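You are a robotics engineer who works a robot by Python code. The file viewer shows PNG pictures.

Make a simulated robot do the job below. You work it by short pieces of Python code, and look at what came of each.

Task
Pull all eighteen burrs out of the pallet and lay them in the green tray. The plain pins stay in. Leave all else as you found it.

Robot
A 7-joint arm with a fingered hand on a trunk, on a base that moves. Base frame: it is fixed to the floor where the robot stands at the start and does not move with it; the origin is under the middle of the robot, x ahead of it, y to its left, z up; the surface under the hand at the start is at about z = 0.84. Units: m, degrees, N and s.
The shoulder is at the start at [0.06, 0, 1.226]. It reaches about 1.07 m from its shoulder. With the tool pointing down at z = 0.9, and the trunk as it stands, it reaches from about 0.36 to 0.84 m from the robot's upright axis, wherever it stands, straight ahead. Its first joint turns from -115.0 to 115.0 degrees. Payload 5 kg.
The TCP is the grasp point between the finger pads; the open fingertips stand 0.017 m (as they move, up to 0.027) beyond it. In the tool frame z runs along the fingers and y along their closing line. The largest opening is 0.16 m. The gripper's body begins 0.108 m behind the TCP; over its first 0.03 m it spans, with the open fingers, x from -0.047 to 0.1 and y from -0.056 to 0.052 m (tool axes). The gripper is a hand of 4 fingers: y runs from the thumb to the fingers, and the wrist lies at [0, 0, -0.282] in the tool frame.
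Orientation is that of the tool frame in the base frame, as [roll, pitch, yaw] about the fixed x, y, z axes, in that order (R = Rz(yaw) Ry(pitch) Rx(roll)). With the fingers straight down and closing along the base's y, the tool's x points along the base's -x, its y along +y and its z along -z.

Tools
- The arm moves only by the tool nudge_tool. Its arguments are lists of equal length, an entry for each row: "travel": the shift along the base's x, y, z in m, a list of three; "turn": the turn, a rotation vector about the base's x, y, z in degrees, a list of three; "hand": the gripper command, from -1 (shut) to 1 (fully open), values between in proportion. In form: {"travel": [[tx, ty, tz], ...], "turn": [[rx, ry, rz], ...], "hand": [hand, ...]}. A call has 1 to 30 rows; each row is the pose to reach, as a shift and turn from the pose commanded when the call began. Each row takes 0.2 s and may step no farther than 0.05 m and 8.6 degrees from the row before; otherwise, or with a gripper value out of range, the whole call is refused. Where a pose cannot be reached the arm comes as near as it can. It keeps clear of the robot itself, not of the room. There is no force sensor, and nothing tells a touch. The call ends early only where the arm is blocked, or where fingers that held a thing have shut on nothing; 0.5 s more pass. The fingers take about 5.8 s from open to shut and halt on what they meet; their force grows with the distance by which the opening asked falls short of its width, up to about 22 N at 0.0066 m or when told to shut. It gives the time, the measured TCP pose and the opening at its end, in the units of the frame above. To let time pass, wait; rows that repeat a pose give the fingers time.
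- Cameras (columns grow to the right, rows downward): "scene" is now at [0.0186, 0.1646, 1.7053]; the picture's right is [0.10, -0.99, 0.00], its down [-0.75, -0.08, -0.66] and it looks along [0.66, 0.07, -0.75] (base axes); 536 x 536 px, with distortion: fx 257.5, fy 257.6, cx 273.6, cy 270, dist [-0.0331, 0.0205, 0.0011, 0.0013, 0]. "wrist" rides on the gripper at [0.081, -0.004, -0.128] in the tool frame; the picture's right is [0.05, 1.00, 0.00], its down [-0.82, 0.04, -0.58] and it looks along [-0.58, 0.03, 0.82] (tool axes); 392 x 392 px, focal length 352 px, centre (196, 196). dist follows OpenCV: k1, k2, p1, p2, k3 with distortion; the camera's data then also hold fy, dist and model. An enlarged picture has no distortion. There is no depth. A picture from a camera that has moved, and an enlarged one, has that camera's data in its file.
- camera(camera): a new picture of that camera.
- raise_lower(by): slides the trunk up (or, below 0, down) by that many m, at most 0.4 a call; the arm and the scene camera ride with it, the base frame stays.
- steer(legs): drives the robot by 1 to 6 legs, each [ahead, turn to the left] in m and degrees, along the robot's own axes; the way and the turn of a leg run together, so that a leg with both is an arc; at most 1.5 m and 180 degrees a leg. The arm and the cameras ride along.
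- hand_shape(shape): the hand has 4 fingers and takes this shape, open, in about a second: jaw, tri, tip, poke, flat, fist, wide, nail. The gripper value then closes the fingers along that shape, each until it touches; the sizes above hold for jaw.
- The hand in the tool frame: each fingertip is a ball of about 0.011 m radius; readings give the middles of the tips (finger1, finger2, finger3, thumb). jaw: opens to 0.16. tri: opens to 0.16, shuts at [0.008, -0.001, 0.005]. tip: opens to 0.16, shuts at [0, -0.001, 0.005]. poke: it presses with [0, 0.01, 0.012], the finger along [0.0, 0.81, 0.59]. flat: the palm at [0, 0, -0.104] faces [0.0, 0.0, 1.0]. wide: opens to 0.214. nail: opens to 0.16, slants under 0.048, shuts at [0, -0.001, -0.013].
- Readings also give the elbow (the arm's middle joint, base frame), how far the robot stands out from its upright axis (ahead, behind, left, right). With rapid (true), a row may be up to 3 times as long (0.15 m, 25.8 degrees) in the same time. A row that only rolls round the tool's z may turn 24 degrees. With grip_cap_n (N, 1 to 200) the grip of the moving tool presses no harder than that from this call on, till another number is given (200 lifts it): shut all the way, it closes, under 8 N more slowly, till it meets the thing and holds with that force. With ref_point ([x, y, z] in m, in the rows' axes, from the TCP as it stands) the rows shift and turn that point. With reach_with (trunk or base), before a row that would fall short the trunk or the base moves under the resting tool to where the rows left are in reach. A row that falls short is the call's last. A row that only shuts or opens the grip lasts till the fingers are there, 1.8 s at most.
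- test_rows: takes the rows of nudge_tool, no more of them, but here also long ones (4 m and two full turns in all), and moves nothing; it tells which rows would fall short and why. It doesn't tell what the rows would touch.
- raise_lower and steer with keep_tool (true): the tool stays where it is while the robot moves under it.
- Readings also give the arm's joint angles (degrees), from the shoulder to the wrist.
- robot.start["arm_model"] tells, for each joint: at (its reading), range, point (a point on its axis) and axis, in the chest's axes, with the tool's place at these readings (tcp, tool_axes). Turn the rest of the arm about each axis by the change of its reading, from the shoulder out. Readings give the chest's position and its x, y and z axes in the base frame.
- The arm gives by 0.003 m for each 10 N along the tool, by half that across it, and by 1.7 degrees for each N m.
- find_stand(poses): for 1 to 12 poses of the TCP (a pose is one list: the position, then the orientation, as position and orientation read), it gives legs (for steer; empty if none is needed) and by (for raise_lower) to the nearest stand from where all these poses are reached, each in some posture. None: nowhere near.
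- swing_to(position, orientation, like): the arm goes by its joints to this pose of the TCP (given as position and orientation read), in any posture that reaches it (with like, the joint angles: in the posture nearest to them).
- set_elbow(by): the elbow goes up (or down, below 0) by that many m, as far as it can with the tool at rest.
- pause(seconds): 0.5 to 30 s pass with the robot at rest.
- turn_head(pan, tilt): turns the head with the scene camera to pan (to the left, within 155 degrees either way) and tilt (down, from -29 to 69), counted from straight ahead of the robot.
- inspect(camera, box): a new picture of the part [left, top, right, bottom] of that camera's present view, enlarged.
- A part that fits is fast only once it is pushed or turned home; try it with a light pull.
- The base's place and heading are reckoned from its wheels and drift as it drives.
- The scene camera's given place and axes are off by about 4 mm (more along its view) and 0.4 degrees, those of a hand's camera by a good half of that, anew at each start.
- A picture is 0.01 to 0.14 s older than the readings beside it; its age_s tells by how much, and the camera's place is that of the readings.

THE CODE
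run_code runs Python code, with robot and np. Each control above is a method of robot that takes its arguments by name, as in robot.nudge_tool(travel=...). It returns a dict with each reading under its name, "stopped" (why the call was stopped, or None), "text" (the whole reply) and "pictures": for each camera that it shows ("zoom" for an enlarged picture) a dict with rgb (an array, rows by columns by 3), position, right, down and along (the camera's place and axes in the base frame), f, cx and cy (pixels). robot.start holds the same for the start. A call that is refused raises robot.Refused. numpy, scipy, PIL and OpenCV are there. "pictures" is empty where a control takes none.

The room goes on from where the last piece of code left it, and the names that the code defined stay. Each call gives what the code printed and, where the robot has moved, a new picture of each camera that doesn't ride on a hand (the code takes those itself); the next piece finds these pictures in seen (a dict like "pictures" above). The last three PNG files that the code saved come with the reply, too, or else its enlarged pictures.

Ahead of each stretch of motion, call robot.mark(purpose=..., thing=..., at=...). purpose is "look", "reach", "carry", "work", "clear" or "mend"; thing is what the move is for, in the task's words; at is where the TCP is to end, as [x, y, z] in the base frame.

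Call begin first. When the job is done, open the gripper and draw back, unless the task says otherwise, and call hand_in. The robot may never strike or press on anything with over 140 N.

Request:
begin()

```text
The code runs in /workdir/runs/start0.
t: 0.0
position: [0.5379, -0.087, 1.0527]
orientation: [-180.0, 0.0, -180.0]
finger_gap: 0.1598
shape: jaw
fingertips: [[0.0295, 0.0902, 0.0074], [0.0003, 0.0901, 0.007], [-0.0298, 0.0905, 0.0073], [0.0, -0.0921, 0.0044]]
joint angles: [10.4, 20.4, 0.1, 112.7, -14.6, 54.7, -114.7]
elbow: [0.2301, -0.0306, 1.576]
trunk travel left (down, up): [-0.835, 0.155]
robot x, y, heading: [0.0021, -0.0038, 0.3]
stands out: [0.599, 0.302, 0.345, 0.345]
chest position: [-0.0006, -0.0011, 1.2249]
chest axes: [[1.0, 0.0, 0.0], [0.0, 1.0, 0.0], [0.0, 0.0, 1.0]]
head pan, tilt: [5.8, 48.8]
at 0 s; pictures: scene
```

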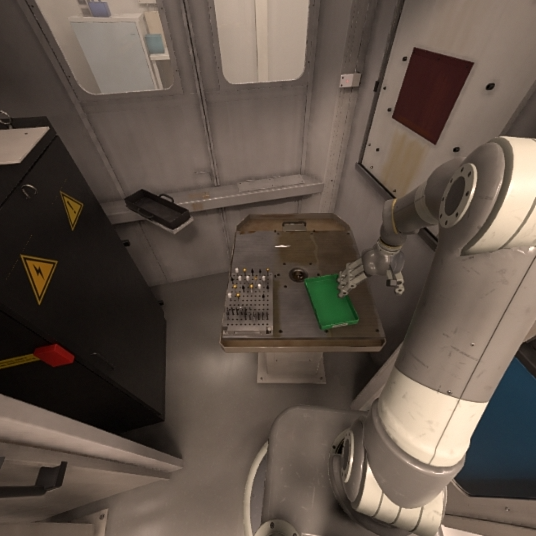

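```python
print(robot.start.keys())
print(robot.start['arm_model'])
for k,v in robot.start['pictures'].items():
    print(k,{a:b for a,b in v.items() if a!='rgb'})
z1=robot.inspect(camera='scene',box=[205,255,295,345])
z2=robot.inspect(camera='scene',box=[210,200,400,390])
w=robot.camera(camera='wrist')
from PIL import Image
for n,z in (('z1',z1),('z2',z2)):
    p=z['pictures']['zoom']; print({a:b for a,b in p.items() if a!='rgb'},p['rgb'].shape)
    Image.fromarray(p['rgb']).save(n+'.png')
p=w['pictures']['wrist']; print({a:b for a,b in p.items() if a!='rgb'})
Image.fromarray(p['rgb']).save('w.png')
print(z1['text'])
```

```text
dict_keys(['stopped', 'text', 't', 'position', 'orientation', 'finger_gap', 'shape', 'fingertips', 'joint angles', 'elbow', 'trunk travel left (down, up)', 'robot x, y, heading', 'stands out', 'chest position', 'chest axes', 'head pan, tilt', 'pictures', 'arm_model'])
{'at': [10.37, 20.37, 0.14, 112.73, -14.59, 54.72, -114.69], 'range': [[-112.0, 112.0], [-18.0, 155.0], [-147.0, 147.0], [2.0, 147.0], [-164.0, 164.0], [-164.0, 164.0], [-172.0, 172.0]], 'point': [[0.0599, 0.0, -0.0999], [0.0599, 0.0, 0.0001], [0.0997, -0.0073, 0.1089], [0.2288, -0.0309, 0.349], [0.3458, -0.0519, 0.2919], [0.538, -0.0865, 0.1093], [0.538, -0.0865, 0.0393]], 'axis': [[0.0, 0.0, -1.0], [0.1799, 0.9837, 0.0], [0.3423, -0.0627, 0.9375], [0.1777, 0.9841, 0.0009], [0.7188, -0.1292, -0.6832], [0.3618, 0.7867, -0.5002], [0.0001, -0.0001, -1.0]], 'slides': [False, False, False, False, False, False, False], 'tcp': [0.538, -0.0865, -0.1724], 'tool_axes': [[-1.0, 0.0001, -0.0001], [0.0001, 1.0, -0.0001], [0.0001, -0.0001, -1.0]]}
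scene {'position': array([0.0186, 0.1646, 1.7053]), 'right': array([ 0.1011, -0.9949,  0.    ]), 'down': array([-0.7481, -0.076 , -0.6592]), 'along': array([ 0.6559,  0.0666, -0.7519]), 'f': 257.5, 'cx': 273.6, 'cy': 270.0, 'fy': 257.6, 'dist': array([-0.0331,  0.0205,  0.0011,  0.0013,  0.    ]), 'model': 'radial', 'age_s': 0.044}
wrist {'position': array([ 0.4571, -0.091 ,  1.1823]), 'right': array([-5.270e-02,  9.986e-01, -4.000e-04]), 'down': array([0.815 , 0.0432, 0.5778]), 'along': array([ 0.5771,  0.0301, -0.8162]), 'f': 352.0, 'cx': 196.0, 'cy': 196.0, 'age_s': 0.023}
{'position': array([0.0186, 0.1646, 1.7053]), 'right': array([ 0.1011, -0.9949,  0.    ]), 'down': array([-0.7481, -0.076 , -0.6592]), 'along': array([ 0.6559,  0.0666, -0.7519]), 'f': 1526.4, 'cx': 408.8, 'cy': 89.3, 'age_s': 0.044} (536, 536, 3)
{'position': array([0.0186, 0.1646, 1.7053]), 'right': array([ 0.1011, -0.9949,  0.    ]), 'down': array([-0.7481, -0.076 , -0.6592]), 'along': array([ 0.6559,  0.0666, -0.7519]), 'f': 720.8, 'cx': 179.5, 'cy': 197.6, 'age_s': 0.044} (536, 536, 3)
{'position': array([ 0.4571, -0.091 ,  1.1823]), 'right': array([-5.270e-02,  9.986e-01, -4.000e-04]), 'down': array([0.815 , 0.0432, 0.5778]), 'along': array([ 0.5771,  0.0301, -0.8162]), 'f': 352.0, 'cx': 196.0, 'cy': 196.0, 'age_s': 0.023}
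5.93 times; it has an f, cx and cy of its own
at 0 s; pictures: z1.png, z2.png, w.png
```

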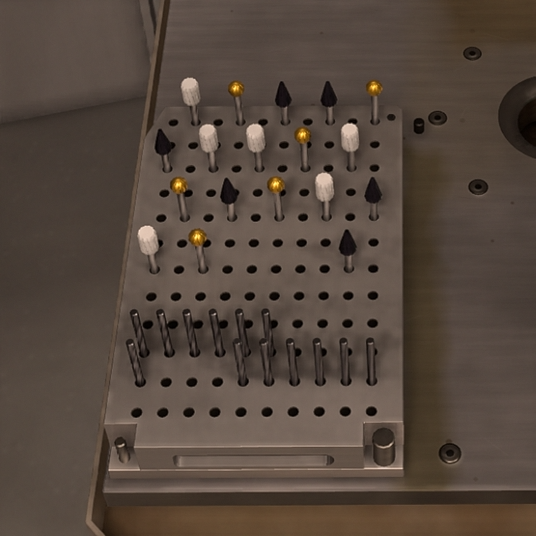

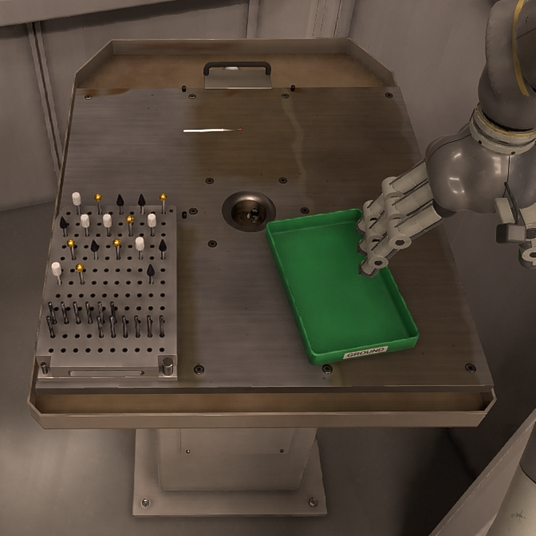

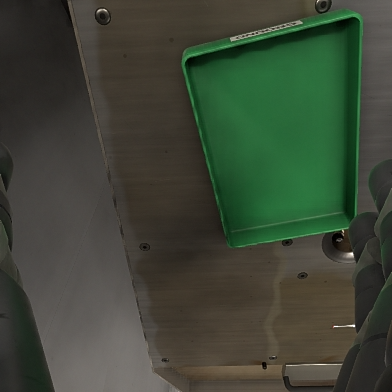

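```python
import cv2
from scipy.spatial.transform import Rotation as Rot
def ray(p,u,v):
    if 'dist' in p:
        K=np.array([[p['f'],0,p['cx']],[0,p['fy'],p['cy']],[0,0,1.]])
        x,y=cv2.undistortPoints(np.array([[[u,v]]],float),K,np.array(p['dist']))[0,0]
    else:
        x,y=(u-p['cx'])/p['f'],(v-p['cy'])/p['f']
    d=p['along']+x*p['right']+y*p['down']
    return np.array(p['position']),d/np.linalg.norm(d)
def onz(p,u,v,z):
    o,d=ray(p,u,v); return o+d*(z-o[2])/d[2]
def proj(p,X):
    X=np.array(X)-p['position']
    x,y,z=X@p['right'],X@p['down'],X@p['along']
    return np.stack([p['cx']+p['f']*x/z,p['cy']+p['f']*y/z],-1)
def tri(rays):
    A=np.zeros((3,3));b=np.zeros(3)
    for o,d in rays:
        M=np.eye(3)-np.outer(d,d);A+=M;b+=M@o
    X=np.linalg.solve(A,b)
    return X,[np.linalg.norm(np.cross(X-o,d)) for o,d in rays]
def save(p,n,s=2):
    im=p['rgb'] if isinstance(p,dict) else p
    Image.fromarray(cv2.resize(im,None,fx=s,fy=s,interpolation=cv2.INTER_CUBIC)).save(n)
Z1=z1['pictures']['zoom'];Z2=z2['pictures']['zoom'];W0=w['pictures']['wrist']
np.set_printoptions(precision=4,suppress=True,linewidth=150)
for a,b in [((470.5,367.5),(102.5,16)),((327.5,369.5),(323,5)),((388.5,95),(165,359.5)),((284,180.5),(302,275)),((304,210.5),(287,242))]:
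    print(tri([ray(Z2,*a),ray(W0,*b)]))
save(Z1,'a.png',2)
Z3=robot.inspect(camera='scene',box=[222,262,282,322])['pictures']['zoom']
print({a:b for a,b in Z3.items() if a!='rgb'})
save(Z3,'b.png',2)
Z4=robot.inspect(camera='scene',box=[325,215,415,305])['pictures']['zoom']
save(Z4,'c.png',2)
```

```text
(array([ 0.5092, -0.168 ,  0.8501]), [np.float64(0.00012315626271536874), np.float64(0.00012315626271525214)])
(array([0.4909, 0.0178, 0.8451]), [np.float64(0.0010115311553370917), np.float64(0.0010115311553372545)])
(array([ 1.0663, -0.1148,  0.8346]), [np.float64(0.00020211965780138807), np.float64(0.00020211965780119587)])
(array([0.8223, 0.0761, 0.8455]), [np.float64(0.00010260131680834231), np.float64(0.00010260131680839675)])
(array([0.7649, 0.0441, 0.8418]), [np.float64(8.552894397690852e-05), np.float64(8.55289439769177e-05)])
{'position': array([0.0186, 0.1646, 1.7053]), 'right': array([ 0.1011, -0.9949,  0.    ]), 'down': array([-0.7481, -0.076 , -0.6592]), 'along': array([ 0.6559,  0.0666, -0.7519]), 'f': 2293.8, 'cx': 461.2, 'cy': 71.7, 'age_s': 0.044}
at 0 s; pictures: a.png, b.png, c.png
```

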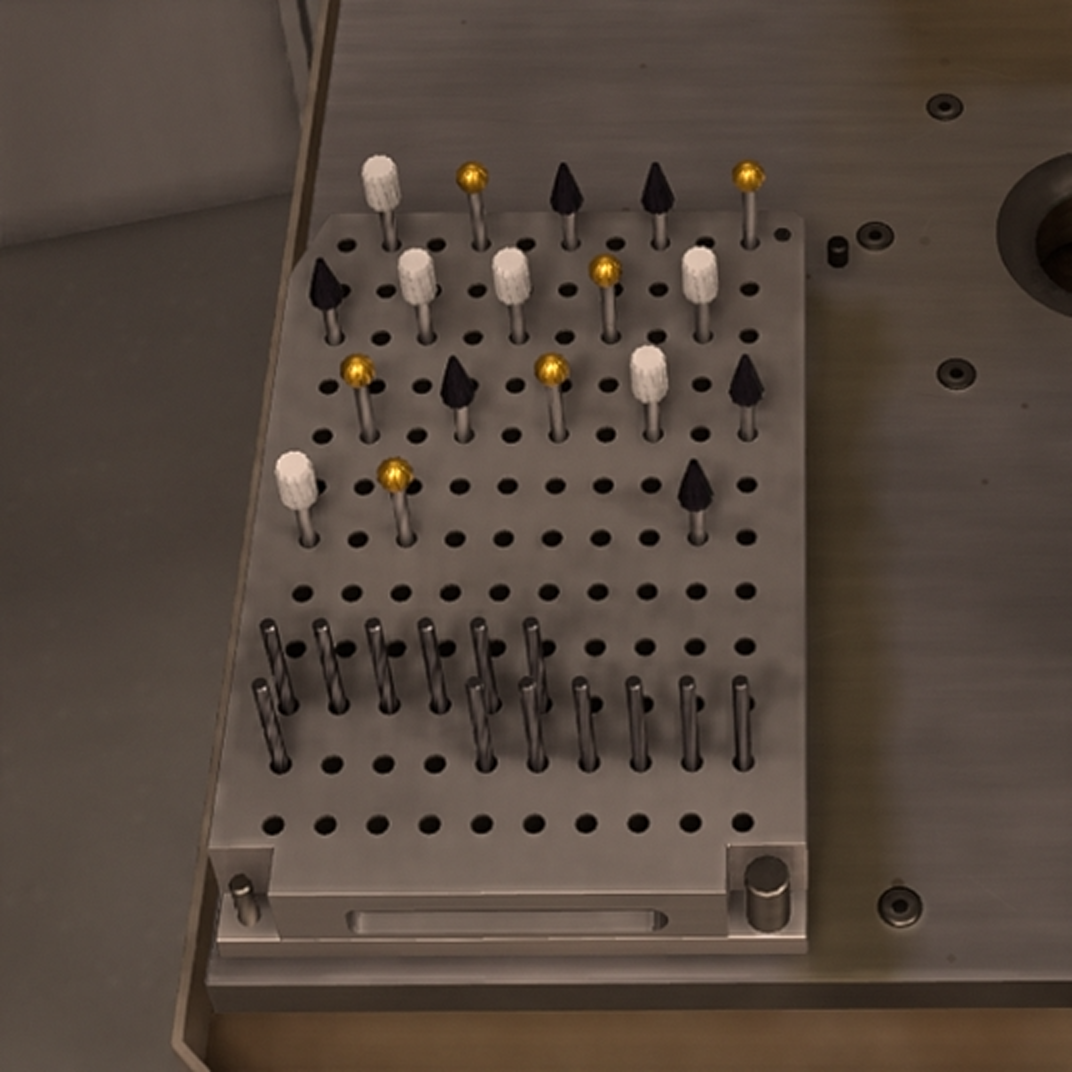

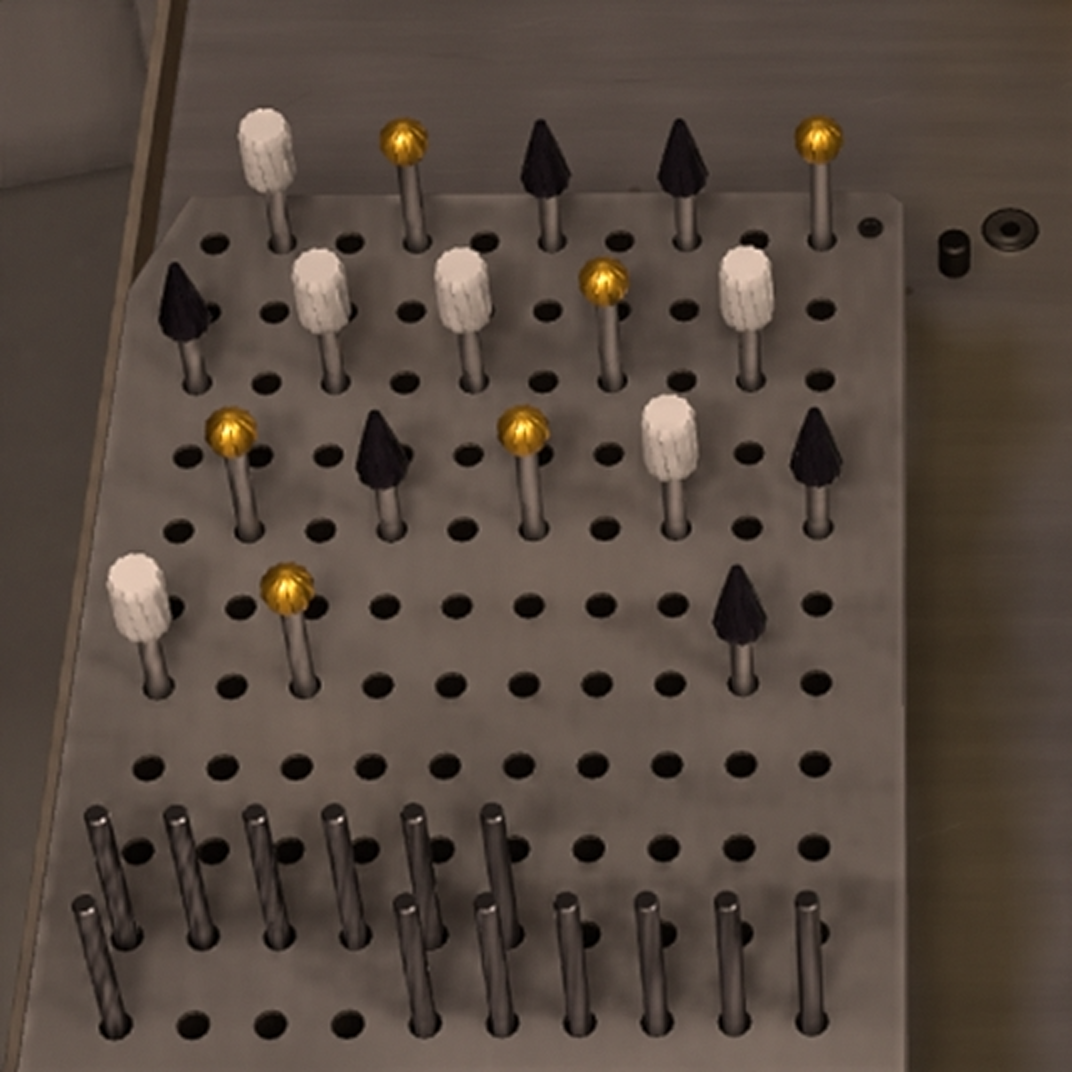

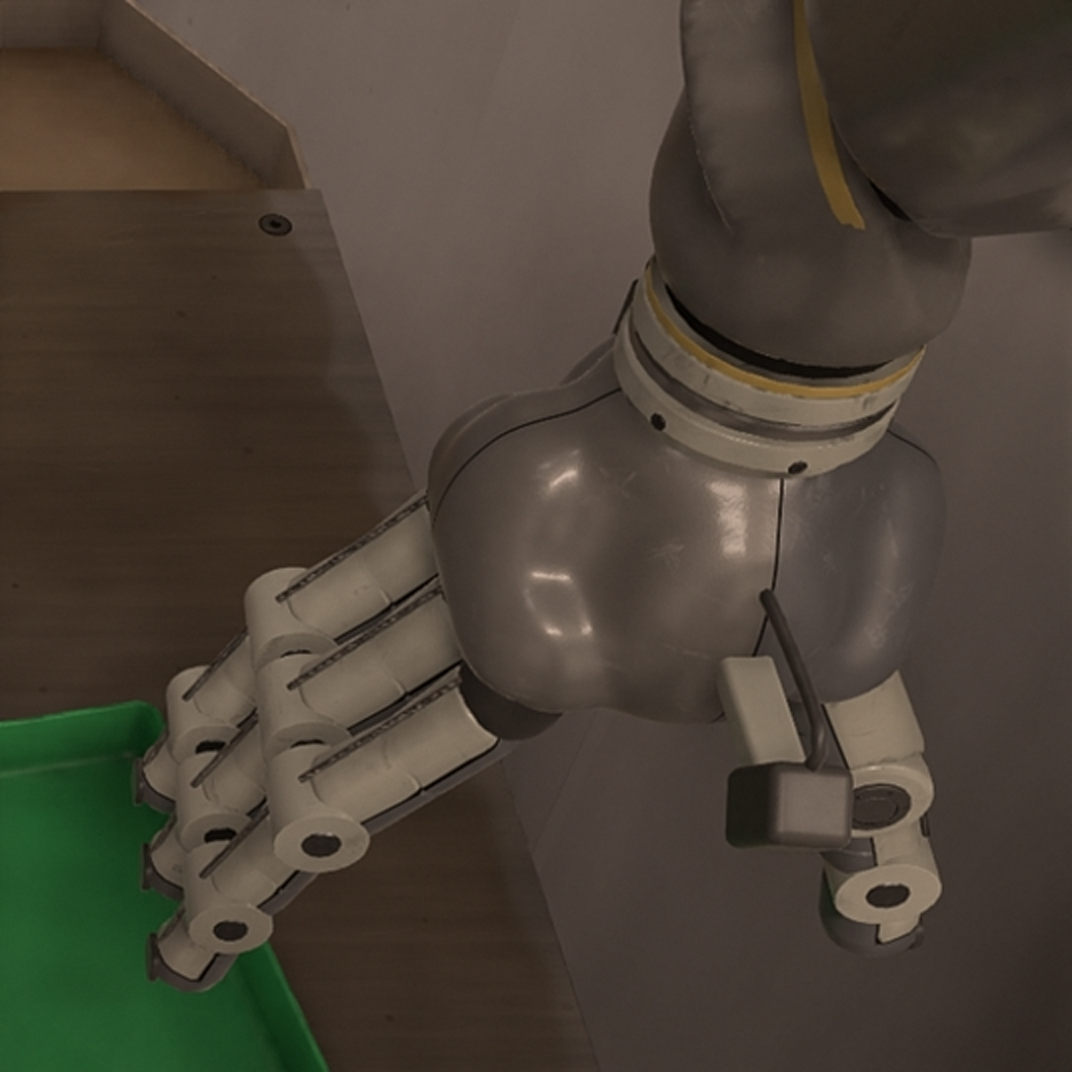

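```python
def h(u,v): return ((u+0.5)/2-0.5,(v+0.5)/2-0.5)
# pallet height from front right corner
Pb=onz(Z1,*h(807,951),0.843); print('front right bottom',Pb)
Pb2=onz(Z1,*h(220,955),0.843); print('front left bottom',Pb2)
for z in (0.87,0.875,0.88,0.885):
    print(z,onz(Z1,*h(726,891),z),onz(Z1,*h(271,894),z))
zt=0.878
holes={(0,0):(346,245),(0,8):(705,243),(11,0):(273,825),(11,9):(742,822),(7,0):(302,593),(7,9):(745,591),(1,9):(749,289),(3,0):(328,386),(5,9):(746,484),(6,4):(503,538)}
for k,v in holes.items(): print(k,onz(Z1,*h(*v),zt))
# burr heights
def height(base,top):
    B=onz(Z1,*h(*base),zt);o,d=ray(Z1,*h(*top));t=(B[:2]-o[:2])@d[:2]/(d[:2]@d[:2]);return B,o+t*d-B
print('ball',height((750,243),(749,177)),height((558,435),(552,370)),height((406,539),(395,475)))
print('cone tip',height((698,538),(694,460)),'cone base',height((698,538),(695,498)))
print('cyl top',height((308,539),(293,463)),'cyl base',height((308,539),(299,497)))
print('pin',height((743,763),(741,682)))
for uv in [(266,220),(361,208),(420,337),(311,357)]: print(onz(Z2,*uv,0.872))
for a,b in [((420,337),(182,50)),((311,357),(362,11)),((266,220),(354,226))]: print(tri([ray(Z2,*a),ray(W0,*b)]))
```

```text
front right bottom [0.4564 0.2125 0.843 ]
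front left bottom [0.4368 0.3918 0.843 ]
0.87 [0.4598 0.2374 0.87  ] [0.445  0.3739 0.87  ]
0.875 [0.4572 0.2369 0.875 ] [0.4424 0.3727 0.875 ]
0.88 [0.4546 0.2365 0.88  ] [0.4399 0.3714 0.88  ]
0.885 [0.4519 0.2361 0.885 ] [0.4373 0.3702 0.885 ]
(0, 0) [0.6925 0.4009 0.878 ]
(0, 8) [0.7063 0.2747 0.878 ]
(11, 0) [0.4637 0.3764 0.878 ]
(11, 9) [0.4791 0.2346 0.878 ]
(7, 0) [0.5471 0.3854 0.878 ]
(7, 9) [0.5622 0.2435 0.878 ]
(1, 9) [0.687  0.2567 0.878 ]
(3, 0) [0.6303 0.3943 0.878 ]
(5, 9) [0.6042 0.2481 0.878 ]
(6, 4) [0.5747 0.3245 0.878 ]
ball (array([0.7079, 0.2588, 0.878 ]), array([ 0.    , -0.0002,  0.0354])) (array([0.6178, 0.3132, 0.878 ]), array([ 0.0001, -0.0003,  0.0356])) (array([0.5711, 0.356 , 0.878 ]), array([ 0.    , -0.0001,  0.0356]))
cone tip (array([0.5811, 0.2612, 0.878 ]), array([ 0.    , -0.    ,  0.0432])) cone base (array([0.5811, 0.2612, 0.878 ]), array([-0.0001,  0.0003,  0.0225]))
cyl top (array([0.5679, 0.3879, 0.878 ]), array([ 0.0002, -0.0005,  0.0419])) cyl base (array([0.5679, 0.3879, 0.878 ]), array([ 0.    , -0.0001,  0.0236]))
pin (array([0.4995, 0.2367, 0.878 ]), array([ 0.    , -0.0003,  0.0467]))
[0.7142 0.1051 0.872 ]
[ 0.7525 -0.0379  0.872 ]
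[ 0.535  -0.1008  0.872 ]
[0.491  0.0423 0.872 ]
(array([ 0.5258, -0.0976,  0.8853]), [np.float64(0.0014169423020890155), np.float64(0.0014169423020892143)])
(array([0.4916, 0.0421, 0.8708]), [np.float64(8.632043916142947e-05), np.float64(8.632043916127507e-05)])
(array([0.712 , 0.1051, 0.8716]), [np.float64(0.002002088128005014), np.float64(0.0020020881280049655)])
at 0 s; pictures: none, as the robot has not moved
```

```python
YAW=6.25
def Rtool(tilt,yaw=YAW):
    # tool y along pallet's long axis; tilt>0: fingers point to the left (wrist toward the tray)
    R0=np.array([[0,1,0],[1,0,0],[0,0,-1.]]).T
    return Rot.from_euler('z',yaw,degrees=True)*Rot.from_euler('x',tilt,degrees=True)*Rot.from_matrix(R0)
print(Rtool(40).as_matrix(),Rtool(40).as_euler('xyz',degrees=True))
cmdP=np.array(robot.start['position']);cmdR=Rot.from_euler('xyz',robot.start['orientation'],degrees=True)
def g2h(g): return float(np.clip(g/0.08-1,-1,1))
def rel(rows):
    return dict(travel=[[float(x) for x in (p-cmdP)] for p,r,hh in rows],turn=[[float(x) for x in (r*cmdR.inv()).as_rotvec(degrees=True)] for p,r,hh in rows],hand=[float(hh) for p,r,hh in rows])
rows=[(np.array([0.708,0.25,0.98]),Rtool(40),0),(np.array([0.708,0.255,0.91]),Rtool(40),0),(np.array([0.69,0.04,0.86]),Rtool(-25,14),0),(np.array([0.568,0.385,0.91]),Rtool(40),0),(np.array([0.56,0.0,0.86]),Rtool(-25,14),0),(np.array([0.695,0.385,0.91]),Rtool(40),0)]
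print(robot.test_rows(**rel(rows))['text'])
```

```text
[[-0.0834  0.9941 -0.07  ]
 [ 0.7615  0.1089  0.639 ]
 [ 0.6428 -0.     -0.766 ]] [180.   -40.    96.25]
every row is in reach
fingertips at the last pose, as now bent (base frame): [[0.782, 0.423, 0.924], [0.784, 0.4, 0.905], [0.787, 0.377, 0.886], [0.603, 0.378, 0.907]]
at 0 s; pictures: scene
```

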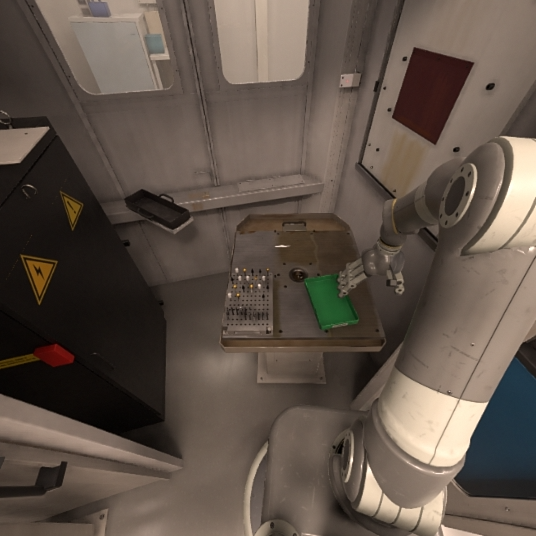

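```python
robot.mark(purpose='reach',thing='burr',at=[0.708,0.255,0.915])
r=robot.hand_shape(shape='tip');print(r['text'])
save(robot.inspect(camera='scene',box=[320,215,415,310])['pictures']['zoom'],'c.png',2)
```

```text
t: 0.9
position: [0.5379, -0.087, 1.0528]
orientation: [-180.0, 0.0, -180.0]
finger_gap: 0.1598
shape: tip
fingertips: [[0.0308, 0.1211, -0.0132], [0.0003, 0.0901, 0.007], [-0.0297, 0.122, -0.0123], [-0.0001, -0.0929, 0.0044]]
joint angles: [10.4, 20.4, 0.1, 112.7, -14.6, 54.7, -114.7]
elbow: [0.2301, -0.0306, 1.576]
trunk travel left (down, up): [-0.835, 0.155]
robot x, y, heading: [0.0021, -0.0038, 0.3]
stands out: [0.599, 0.302, 0.345, 0.345]
chest position: [-0.0006, -0.0011, 1.2249]
chest axes: [[1.0, 0.0, -0.0001], [0.0, 1.0, 0.0], [0.0001, 0.0, 1.0]]
head pan, tilt: [5.8, 48.8]
at 1 s; pictures: scene, c.png
```

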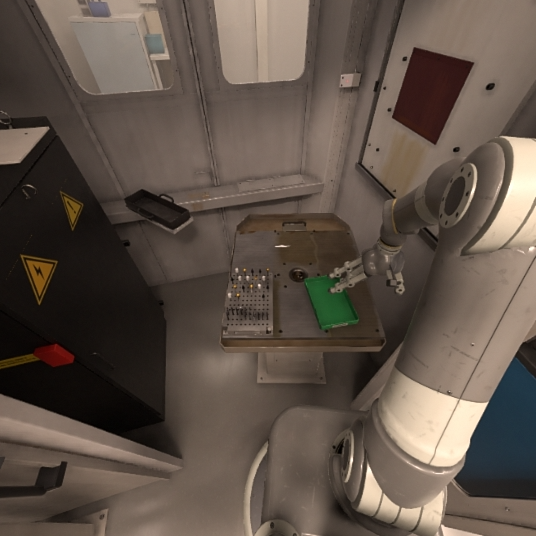

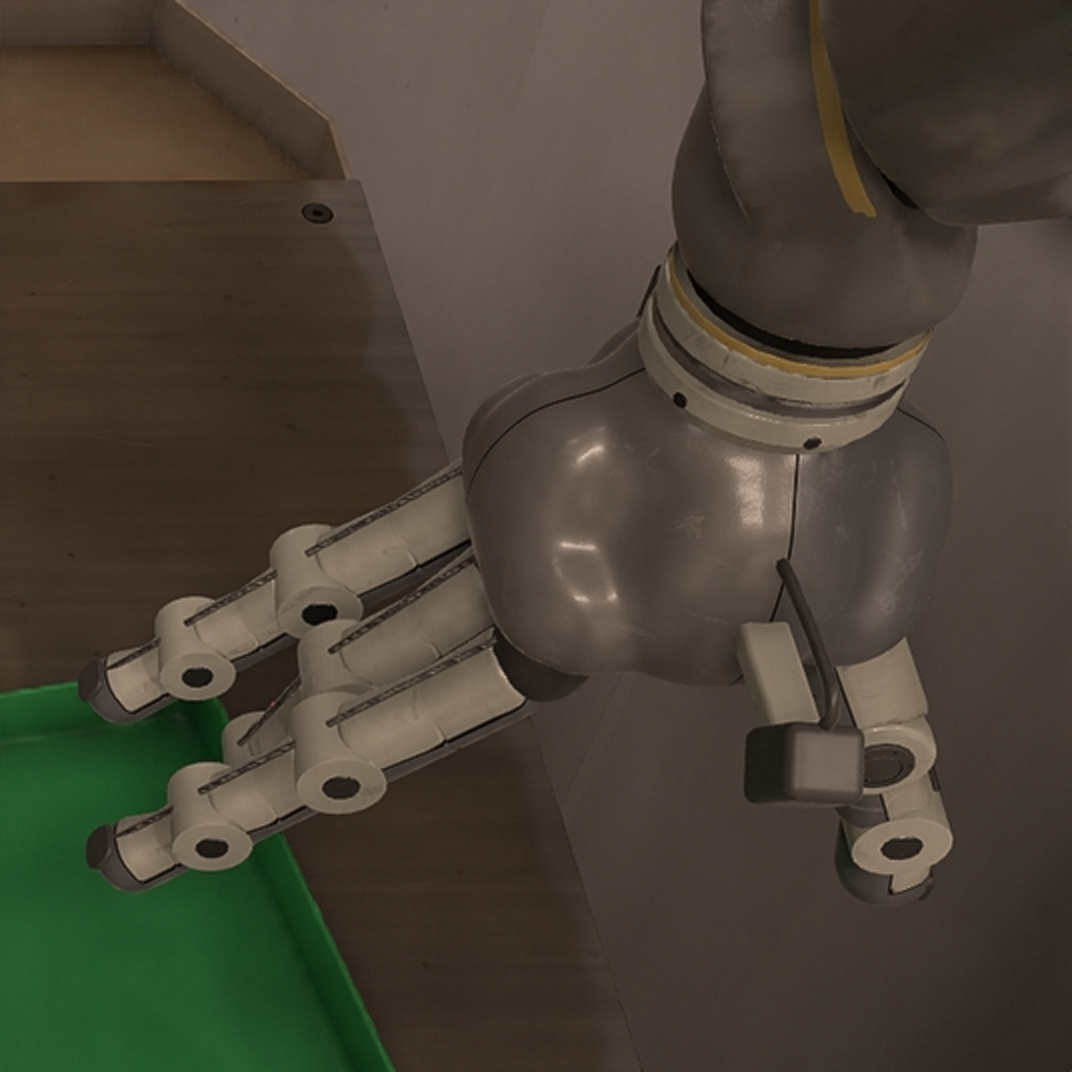

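```python
from scipy.spatial.transform import Slerp
PC=np.array([0,-0.001,0.005])
cmdH=1.0
def tcp(pin,R): return np.array(pin)-R.apply(PC)
def pinch(): return cmdP+cmdR.apply(PC)
def run(rows,**kw):
    global cmdP,cmdR,cmdH,last
    r=robot.nudge_tool(**rel(rows),**kw)
    last=r
    if r['stopped']:
        print('STOPPED',r['text'])
        cmdP=np.array(r['position']);cmdR=Rot.from_euler('xyz',r['orientation'],degrees=True);cmdH=rows[-1][2]
    else:
        cmdP,cmdR,cmdH=rows[-1]
    return r
def rep(r):
    Rm=Rot.from_euler('xyz',r['orientation'],degrees=True)
    print('t',r['t'],'err mm',np.round((np.array(r['position'])-cmdP)*1e3,1),'rot',np.round((Rm*cmdR.inv()).as_rotvec(degrees=True),2),'gap',r['finger_gap'],'tips',r['fingertips'][1],r['fingertips'][3],'q',r['joint angles'],'elbow',r['elbow'])
def ease(s): return s*s*(3-2*s)
def line(pin,R,hh,n):
    p0=pinch();sl=Slerp([0,1],Rot.concatenate([cmdR,R]));rows=[]
    for i in range(1,n+1):
        s=ease(i/n);Ri=sl(s);rows.append((tcp(p0+(np.array(pin)-p0)*s,Ri),Ri,hh))
    return rows
TILT=35
RG=Rtool(TILT)
GOPEN=0.026
r=run(line([0.708,0.259,0.965],RG,g2h(GOPEN),22));print(r['text']);rep(r)
W1=robot.camera(camera='wrist')['pictures']['wrist'];R1=r
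save(W1,'w.png',3)
S1=robot.inspect(camera='scene',box=[220,220,310,310])['pictures']['zoom'];save(S1,'c.png',2)
```

```text
t: 5.8
position: [0.7119, 0.2565, 0.9685]
orientation: [179.7, -34.9, 96.8]
finger_gap: 0.0263
shape: tip
fingertips: [[0.0304, 0.1239, -0.014], [0.0005, 0.0219, 0.0064], [-0.0301, 0.124, -0.0143], [0.0004, -0.0245, 0.0045]]
joint angles: [-7.9, 55.4, 0.7, 72.9, 22.9, 68.3, -41.8]
elbow: [0.3993, 0.0471, 1.4156]
joints allow a turn about the tool's z of: [240.0, -170.0]
trunk travel left (down, up): [-0.835, 0.155]
robot x, y, heading: [0.0021, -0.0038, 0.3]
stands out: [0.853, 0.302, 0.345, 0.345]
chest position: [-0.0005, -0.0009, 1.2248]
chest axes: [[1.0, 0.0, -0.0002], [0.0, 1.0, -0.0002], [0.0002, 0.0002, 1.0]]
head pan, tilt: [5.8, 48.8]
t 5.8 err mm [ 2.6  0.2 -0.6] rot [-0.07 -0.26  0.38] gap 0.0263 tips [0.0005, 0.0219, 0.0064] [0.0004, -0.0245, 0.0045] q [-7.9, 55.4, 0.7, 72.9, 22.9, 68.3, -41.8] elbow [0.3993, 0.0471, 1.4156]
at 6 s; pictures: scene, w.png, c.png
```

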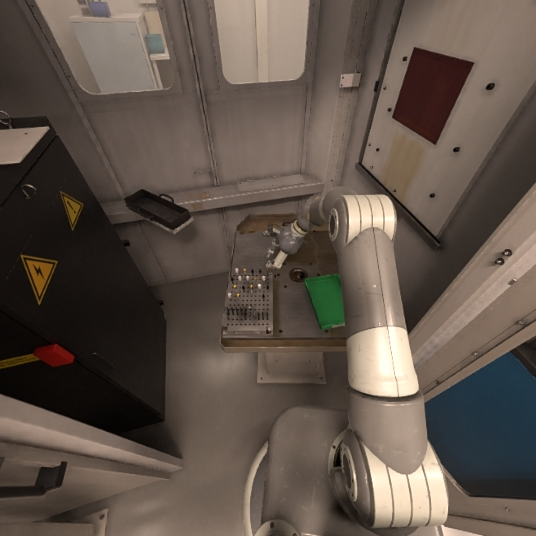

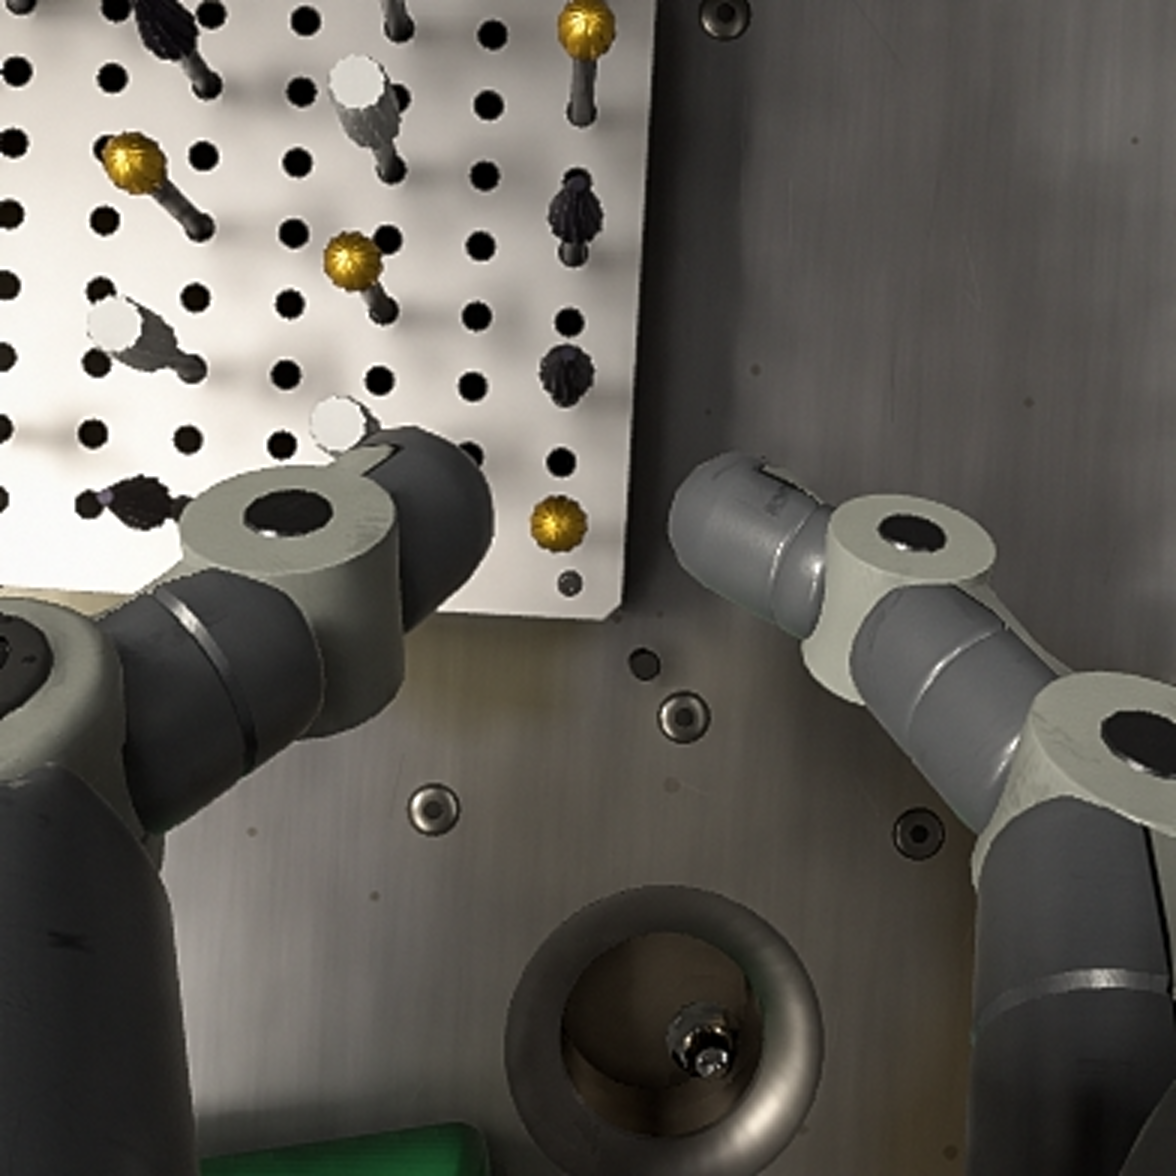

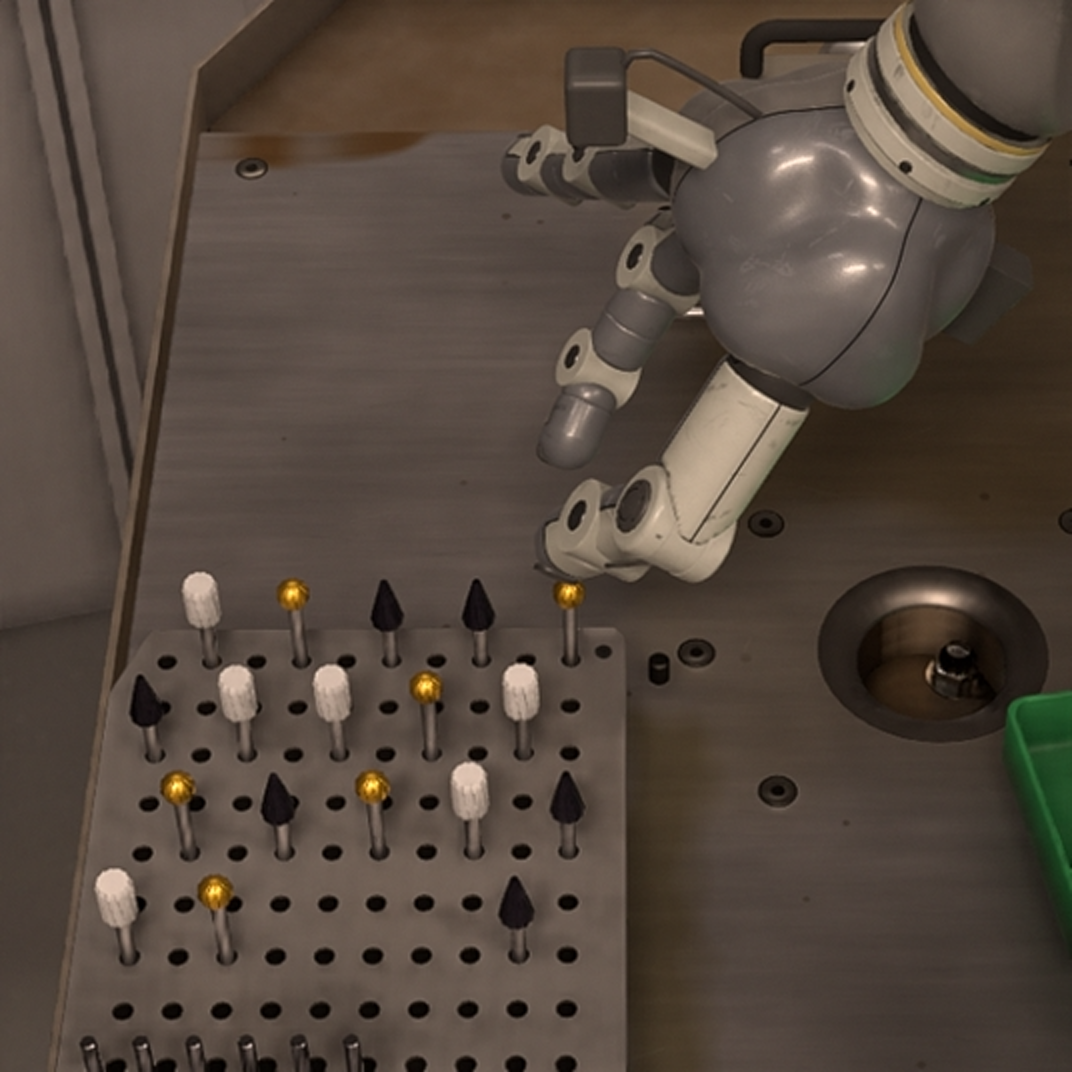

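```python
from scipy.optimize import least_squares
def tips_world(r):
    Rm=Rot.from_euler('xyz',r['orientation'],degrees=True)
    return np.array(r['position'])+Rm.apply(np.array(r['fingertips']))
def overlay(p,pts,rads,s=2,col=(255,0,0),im=None):
    if im is None: im=cv2.resize(p['rgb'],None,fx=s,fy=s,interpolation=cv2.INTER_CUBIC).copy()
    for X,rad in zip(pts,rads):
        uv=(proj(p,X)+0.5)*s-0.5;rr=p['f']*rad/((X-p['position'])@p['along'])*s
        cv2.circle(im,(int(uv[0]*16),int(uv[1]*16)),int(rr*16),col,1,cv2.LINE_AA,4)
    return im
W1z=robot.inspect(camera='wrist',box=[110,90,280,260])['pictures']['zoom']
print({a:b for a,b in W1z.items() if a!='rgb'},W1z['rgb'].shape)
T=tips_world(R1)
save(overlay(W1z,T,[0.011]*4,3),'w.png',1)
S1z=robot.inspect(camera='scene',box=[250,225,305,280])['pictures']['zoom']
save(overlay(S1z,T,[0.011]*4,2),'c.png',1)
def blobs(p,thr,amin,amax):
    g=cv2.cvtColor(p['rgb'],cv2.COLOR_RGB2GRAY)
    n,l,st,c=cv2.connectedComponentsWithStats((g<thr).astype(np.uint8))
    return [(c[i],st[i]) for i in range(1,n) if amin<=st[i,4]<=amax and st[i,4]>0.65*st[i,2]*st[i,3] and st[i,0]>0 and st[i,1]>0]
def grid(par,r,c,hgt=0):
    x0,y0,z0,yaw,pr,pc=par;a=np.radians(yaw);ex=np.array([np.cos(a),np.sin(a),0]);ey=np.array([-np.sin(a),np.cos(a),0])
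    return np.array([x0,y0,z0+hgt])-ex*pr*r+ey*pc*(9-c)
par0=[0.7079,0.2588,0.878,6.25,0.02092,0.01586]
BURRS={(0,1):'cyl',(0,3):'ball',(0,5):'cone',(0,7):'cone',(0,9):'ball',(2,0):'cone',(2,2):'cyl',(2,4):'cyl',(2,6):'ball',(2,8):'cyl',(4,1):'ball',(4,3):'cone',(4,5):'ball',(4,7):'cyl',(4,9):'cone',(6,0):'cyl',(6,2):'ball',(6,8):'cone'}
PINS=[(9,c) for c in range(6)]+[(10,0)]+[(10,c) for c in range(4,10)]
def match(p,bl,par,tol=0.005):
    out=[]
    for c,st in bl:
        X=onz(p,*c,par[2]);best=min(((np.linalg.norm(grid(par,r,k)-X),r,k) for r in range(12) for k in range(10)))
        if best[0]<tol and best[1:] not in BURRS and best[1:] not in PINS: out.append((best[1],best[2],c))
    return out
mW=match(W1,blobs(W1,100,60,100),par0);mS=match(Z1,blobs(Z1,50,40,95),par0)
print(len(mW),len(mS))
def res(par):
    return np.concatenate([(proj(W1,grid(par,r,c))-uv) for r,c,uv in mW]+[(proj(Z1,grid(par,r,c))-uv) for r,c,uv in mS])
f=least_squares(res,par0,loss='soft_l1',x_scale=[1e-3]*3+[1,1e-4,1e-4]);print('joint',f.x.round(5).tolist(),np.abs(f.fun).mean())
for nm,p,m in (('W',W1,mW),('S',Z1,mS)):
  for z in (0.874,0.878):
    f=least_squares(lambda q:np.concatenate([(proj(p,grid([q[0],q[1],z,*q[2:]],r,c))-uv) for r,c,uv in m]),[par0[i] for i in (0,1,3,4,5)],loss='soft_l1',f_scale=0.3,x_scale=[1e-3]*2+[1,1e-4,1e-4]);print(nm,z,f.x.round(5).tolist(),np.abs(f.fun).mean())
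```

```text
{'position': array([0.7048, 0.2508, 1.1193]), 'right': array([0.9873, 0.1552, 0.034 ]), 'down': array([ 0.1551, -0.9879,  0.0059]), 'along': array([ 0.0345, -0.0006, -0.9994]), 'f': 811.6, 'cx': 198.3, 'cy': 244.4, 'age_s': 0.041} (392, 392, 3)
0 68
joint [1.31874, 0.34268, 0.1445, 6.11214, 0.03949, 0.02991] 0.10652978706515323
Traceback (most recent call last):
  File "code7", line 40, in <module>
    f=least_squares(lambda q:np.concatenate([(proj(p,grid([q[0],q[1],z,*q[2:]],r,c))-uv) for r,c,uv in m]),[par0[i] for i in (0,1,3,4,5)],loss='soft_l1',f_scale=0.3,x_scale=[1e-3]*2+[1,1e-4,1e-4]);print(nm,z,f.x.round(5).tolist(),np.abs(f.fun).mean())
  File "code7", line 40, in <lambda>
    f=least_squares(lambda q:np.concatenate([(proj(p,grid([q[0],q[1],z,*q[2:]],r,c))-uv) for r,c,uv in m]),[par0[i] for i in (0,1,3,4,5)],loss='soft_l1',f_scale=0.3,x_scale=[1e-3]*2+[1,1e-4,1e-4]);print(nm,z,f.x.round(5).tolist(),np.abs(f.fun).mean())
                             ~~~~~~~~~~~~~~^^^^^^^^^^^^^^^^^^^^^^^^^^^^^^^^^^^^^^^^^^^^^^^^^^^^^^^^^^^^^^^
ValueError: need at least one array to concatenate
at 6 s; pictures: w.png, c.png
```

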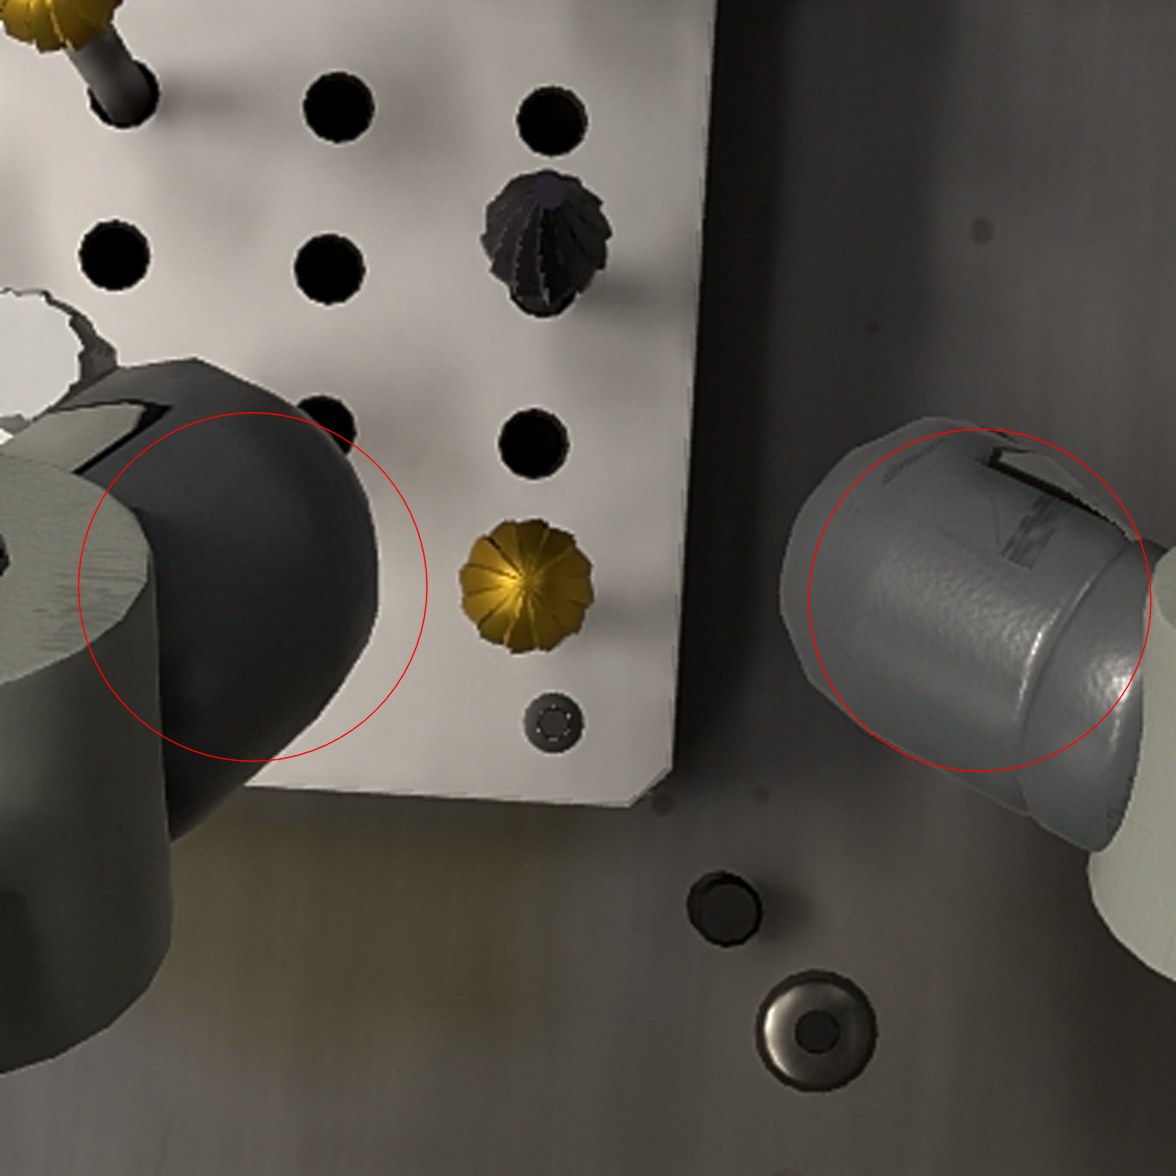

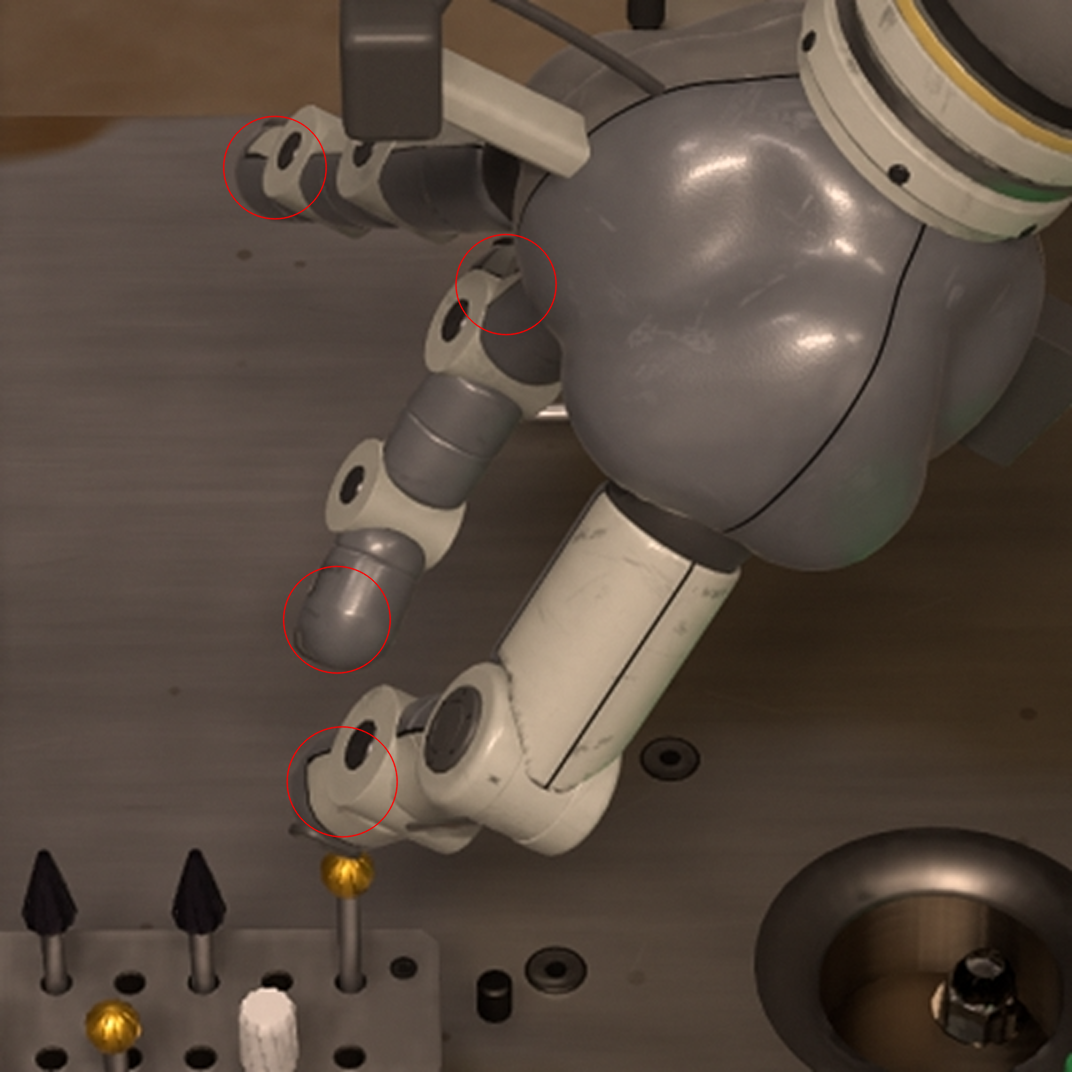

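```python
WOFF=np.array([0.0024,0.0009,0.0]);SOFF=np.array([-0.0013,0.0,0.0])
def corr(p,off):
    q=dict(p);q['position']=p['position']+off[0]*p['right']+off[1]*p['down']+off[2]*p['along'];return q
W1c=corr(W1,WOFF);Z1c=corr(Z1,SOFF);S1c=corr(S1,SOFF)
print(S1['position'],S1['along'])
bl=blobs(W1,100,40,100);print(len(bl),[b[1][4] for b in bl])
print([onz(W1c,*b[0],0.878) for b in bl[-4:]],grid(par0,0,8))
par1=[0.7079,0.2588,0.878,6.25,0.02092,0.01586]
mW=match(W1c,bl,par1,0.007);mS=match(S1c,blobs(S1,50,40,95),par1)
print(len(mW),len(mS))
def res(par):
    return np.concatenate([(proj(W1c,grid(par,r,c))-uv) for r,c,uv in mW]+[(proj(S1c,grid(par,r,c))-uv) for r,c,uv in mS])
f=least_squares(res,par0,loss='soft_l1',x_scale=[1e-3]*3+[1,1e-4,1e-4]);print('joint',f.x.round(5).tolist(),np.abs(f.fun).mean());parJ=f.x
for nm,p,m in (('W',W1c,mW),('S',S1c,mS)):
  for z in (0.874,0.878,0.882):
    f=least_squares(lambda q:np.concatenate([(proj(p,grid([q[0],q[1],z,*q[2:]],r,c))-uv) for r,c,uv in m]),[par0[i] for i in (0,1,3,4,5)],loss='soft_l1',f_scale=0.3,x_scale=[1e-3]*2+[1,1e-4,1e-4]);print(nm,z,f.x.round(5).tolist(),np.abs(f.fun).mean())
```

```text
[0.0188 0.1648 1.7052] [ 0.6558  0.0665 -0.752 ]
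24 [np.int32(75), np.int32(83), np.int32(77), np.int32(78), np.int32(78), np.int32(75), np.int32(75), np.int32(79), np.int32(77), np.int32(75), np.int32(75), np.int32(74), np.int32(70), np.int32(76), np.int32(76), np.int32(72), np.int32(76), np.int32(75), np.int32(74), np.int32(75), np.int32(70), np.int32(75), np.int32(74), np.int32(53)]
[array([0.6208, 0.2695, 0.878 ]), array([0.6418, 0.2716, 0.878 ]), array([0.7048, 0.2778, 0.878 ]), array([0.7111, 0.2508, 0.878 ])] [0.7062 0.2746 0.878 ]
23 55
joint [0.70687, 0.26092, 0.87957, 6.28637, 0.02092, 0.01578] 0.7351245015063252
W 0.874 [0.70636, 0.26207, 5.6566, 0.02145, 0.01625] 0.055799071954063355
W 0.878 [0.70638, 0.26187, 5.6566, 0.0211, 0.01599] 0.055799074728865576
W 0.882 [0.70639, 0.26168, 5.6566, 0.02075, 0.01572] 0.05579907327260268
S 0.874 [0.71105, 0.26075, 6.11953, 0.02101, 0.01592] 0.11314619997839011
S 0.878 [0.70771, 0.2603, 6.11953, 0.02091, 0.01585] 0.1131461998653859
S 0.882 [0.70438, 0.25984, 6.11953, 0.02081, 0.01577] 0.1131461992354182
at 6 s; pictures: none, as the robot has not moved
```

```python
def hs(u,v,s): return ((u+0.5)/s-0.5,(v+0.5)/s-0.5)
S1zc=corr(S1z,SOFF);W1zc=corr(W1z,WOFF)
Rm=Rot.from_euler('xyz',R1['orientation'],degrees=True);Pm=np.array(R1['position'])
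for nm,a,b in (('thumb dist',(288,512),(362,743)),('thumb mid',(-5,660),(448,729)),('f dist',(912,533),(352,485)),('f mid',(1150,738),(455,320))):
    X,e=tri([ray(W1c,*hs(*a,3)),ray(S1zc,*hs(*b,2))]);print(nm,Rm.inv().apply(X-Pm),e[0],(X-W1c['position'])@W1c['along'])
X,e=tri([ray(W1zc,*hs(527,586,3)),ray(S1zc,*hs(347,873,2))]);print('ball',X,e)
print('ball on z',onz(W1zc,*hs(527,586,3),0.9146))
print('pinch measured',Pm+Rm.apply(PC),'cmd',pinch())
# tray outline
TZ=corr(Z2,SOFF)
for uv in [(266,220),(361,208),(420,337),(311,357)]: print(onz(TZ,*uv,0.870))
print(tri([ray(W1c,*hs(433,810,3)),ray(S1c,*hs(777,791,2))]),tri([ray(W1c,*hs(684,717,3)),ray(S1c,*hs(696,653,2))]),tri([ray(W1c,*hs(474,1128,3)),ray(S1c,*hs(1012,699,2))]))
save(robot.inspect(camera='scene',box=[250,280,280,310])['pictures']['zoom'],'c.png',2)
save(Z2['rgb'][190:380,250:440].copy(),'t.png',5)
```

```text
thumb dist [ 0.0133 -0.0375 -0.0178] 0.0009018166114756323 0.12758384748973525
thumb mid [ 0.0145 -0.0581 -0.0486] 0.0007518918803592146 0.10113805268581114
f dist [ 0.0105  0.041  -0.0111] 0.00041607197709070745 0.13706871425354133
f mid [ 0.0114  0.0551 -0.0499] 0.00043259519594748326 0.10526949561714068
ball [0.7068 0.2608 0.9148] [np.float64(0.0008010584480601482), np.float64(0.0008010584480601366)]
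ball on z [0.7067 0.2616 0.9146]
pinch measured [0.7106 0.2592 0.9644] cmd [0.708 0.259 0.965]
[0.7158 0.1062 0.87  ]
[ 0.7541 -0.0371  0.87  ]
[ 0.5361 -0.1001  0.87  ]
[0.492  0.0433 0.87  ]
(array([0.6856, 0.1853, 0.8405]), [np.float64(0.000979917722174721), np.float64(0.000979917722174733)]) (array([0.7474, 0.2196, 0.84  ]), [np.float64(0.0008208849460843), np.float64(0.0008208849460843162)]) (array([0.712 , 0.1097, 0.8639]), [np.float64(0.007166479895001688), np.float64(0.007166479895001515)])
at 6 s; pictures: c.png, t.png
```

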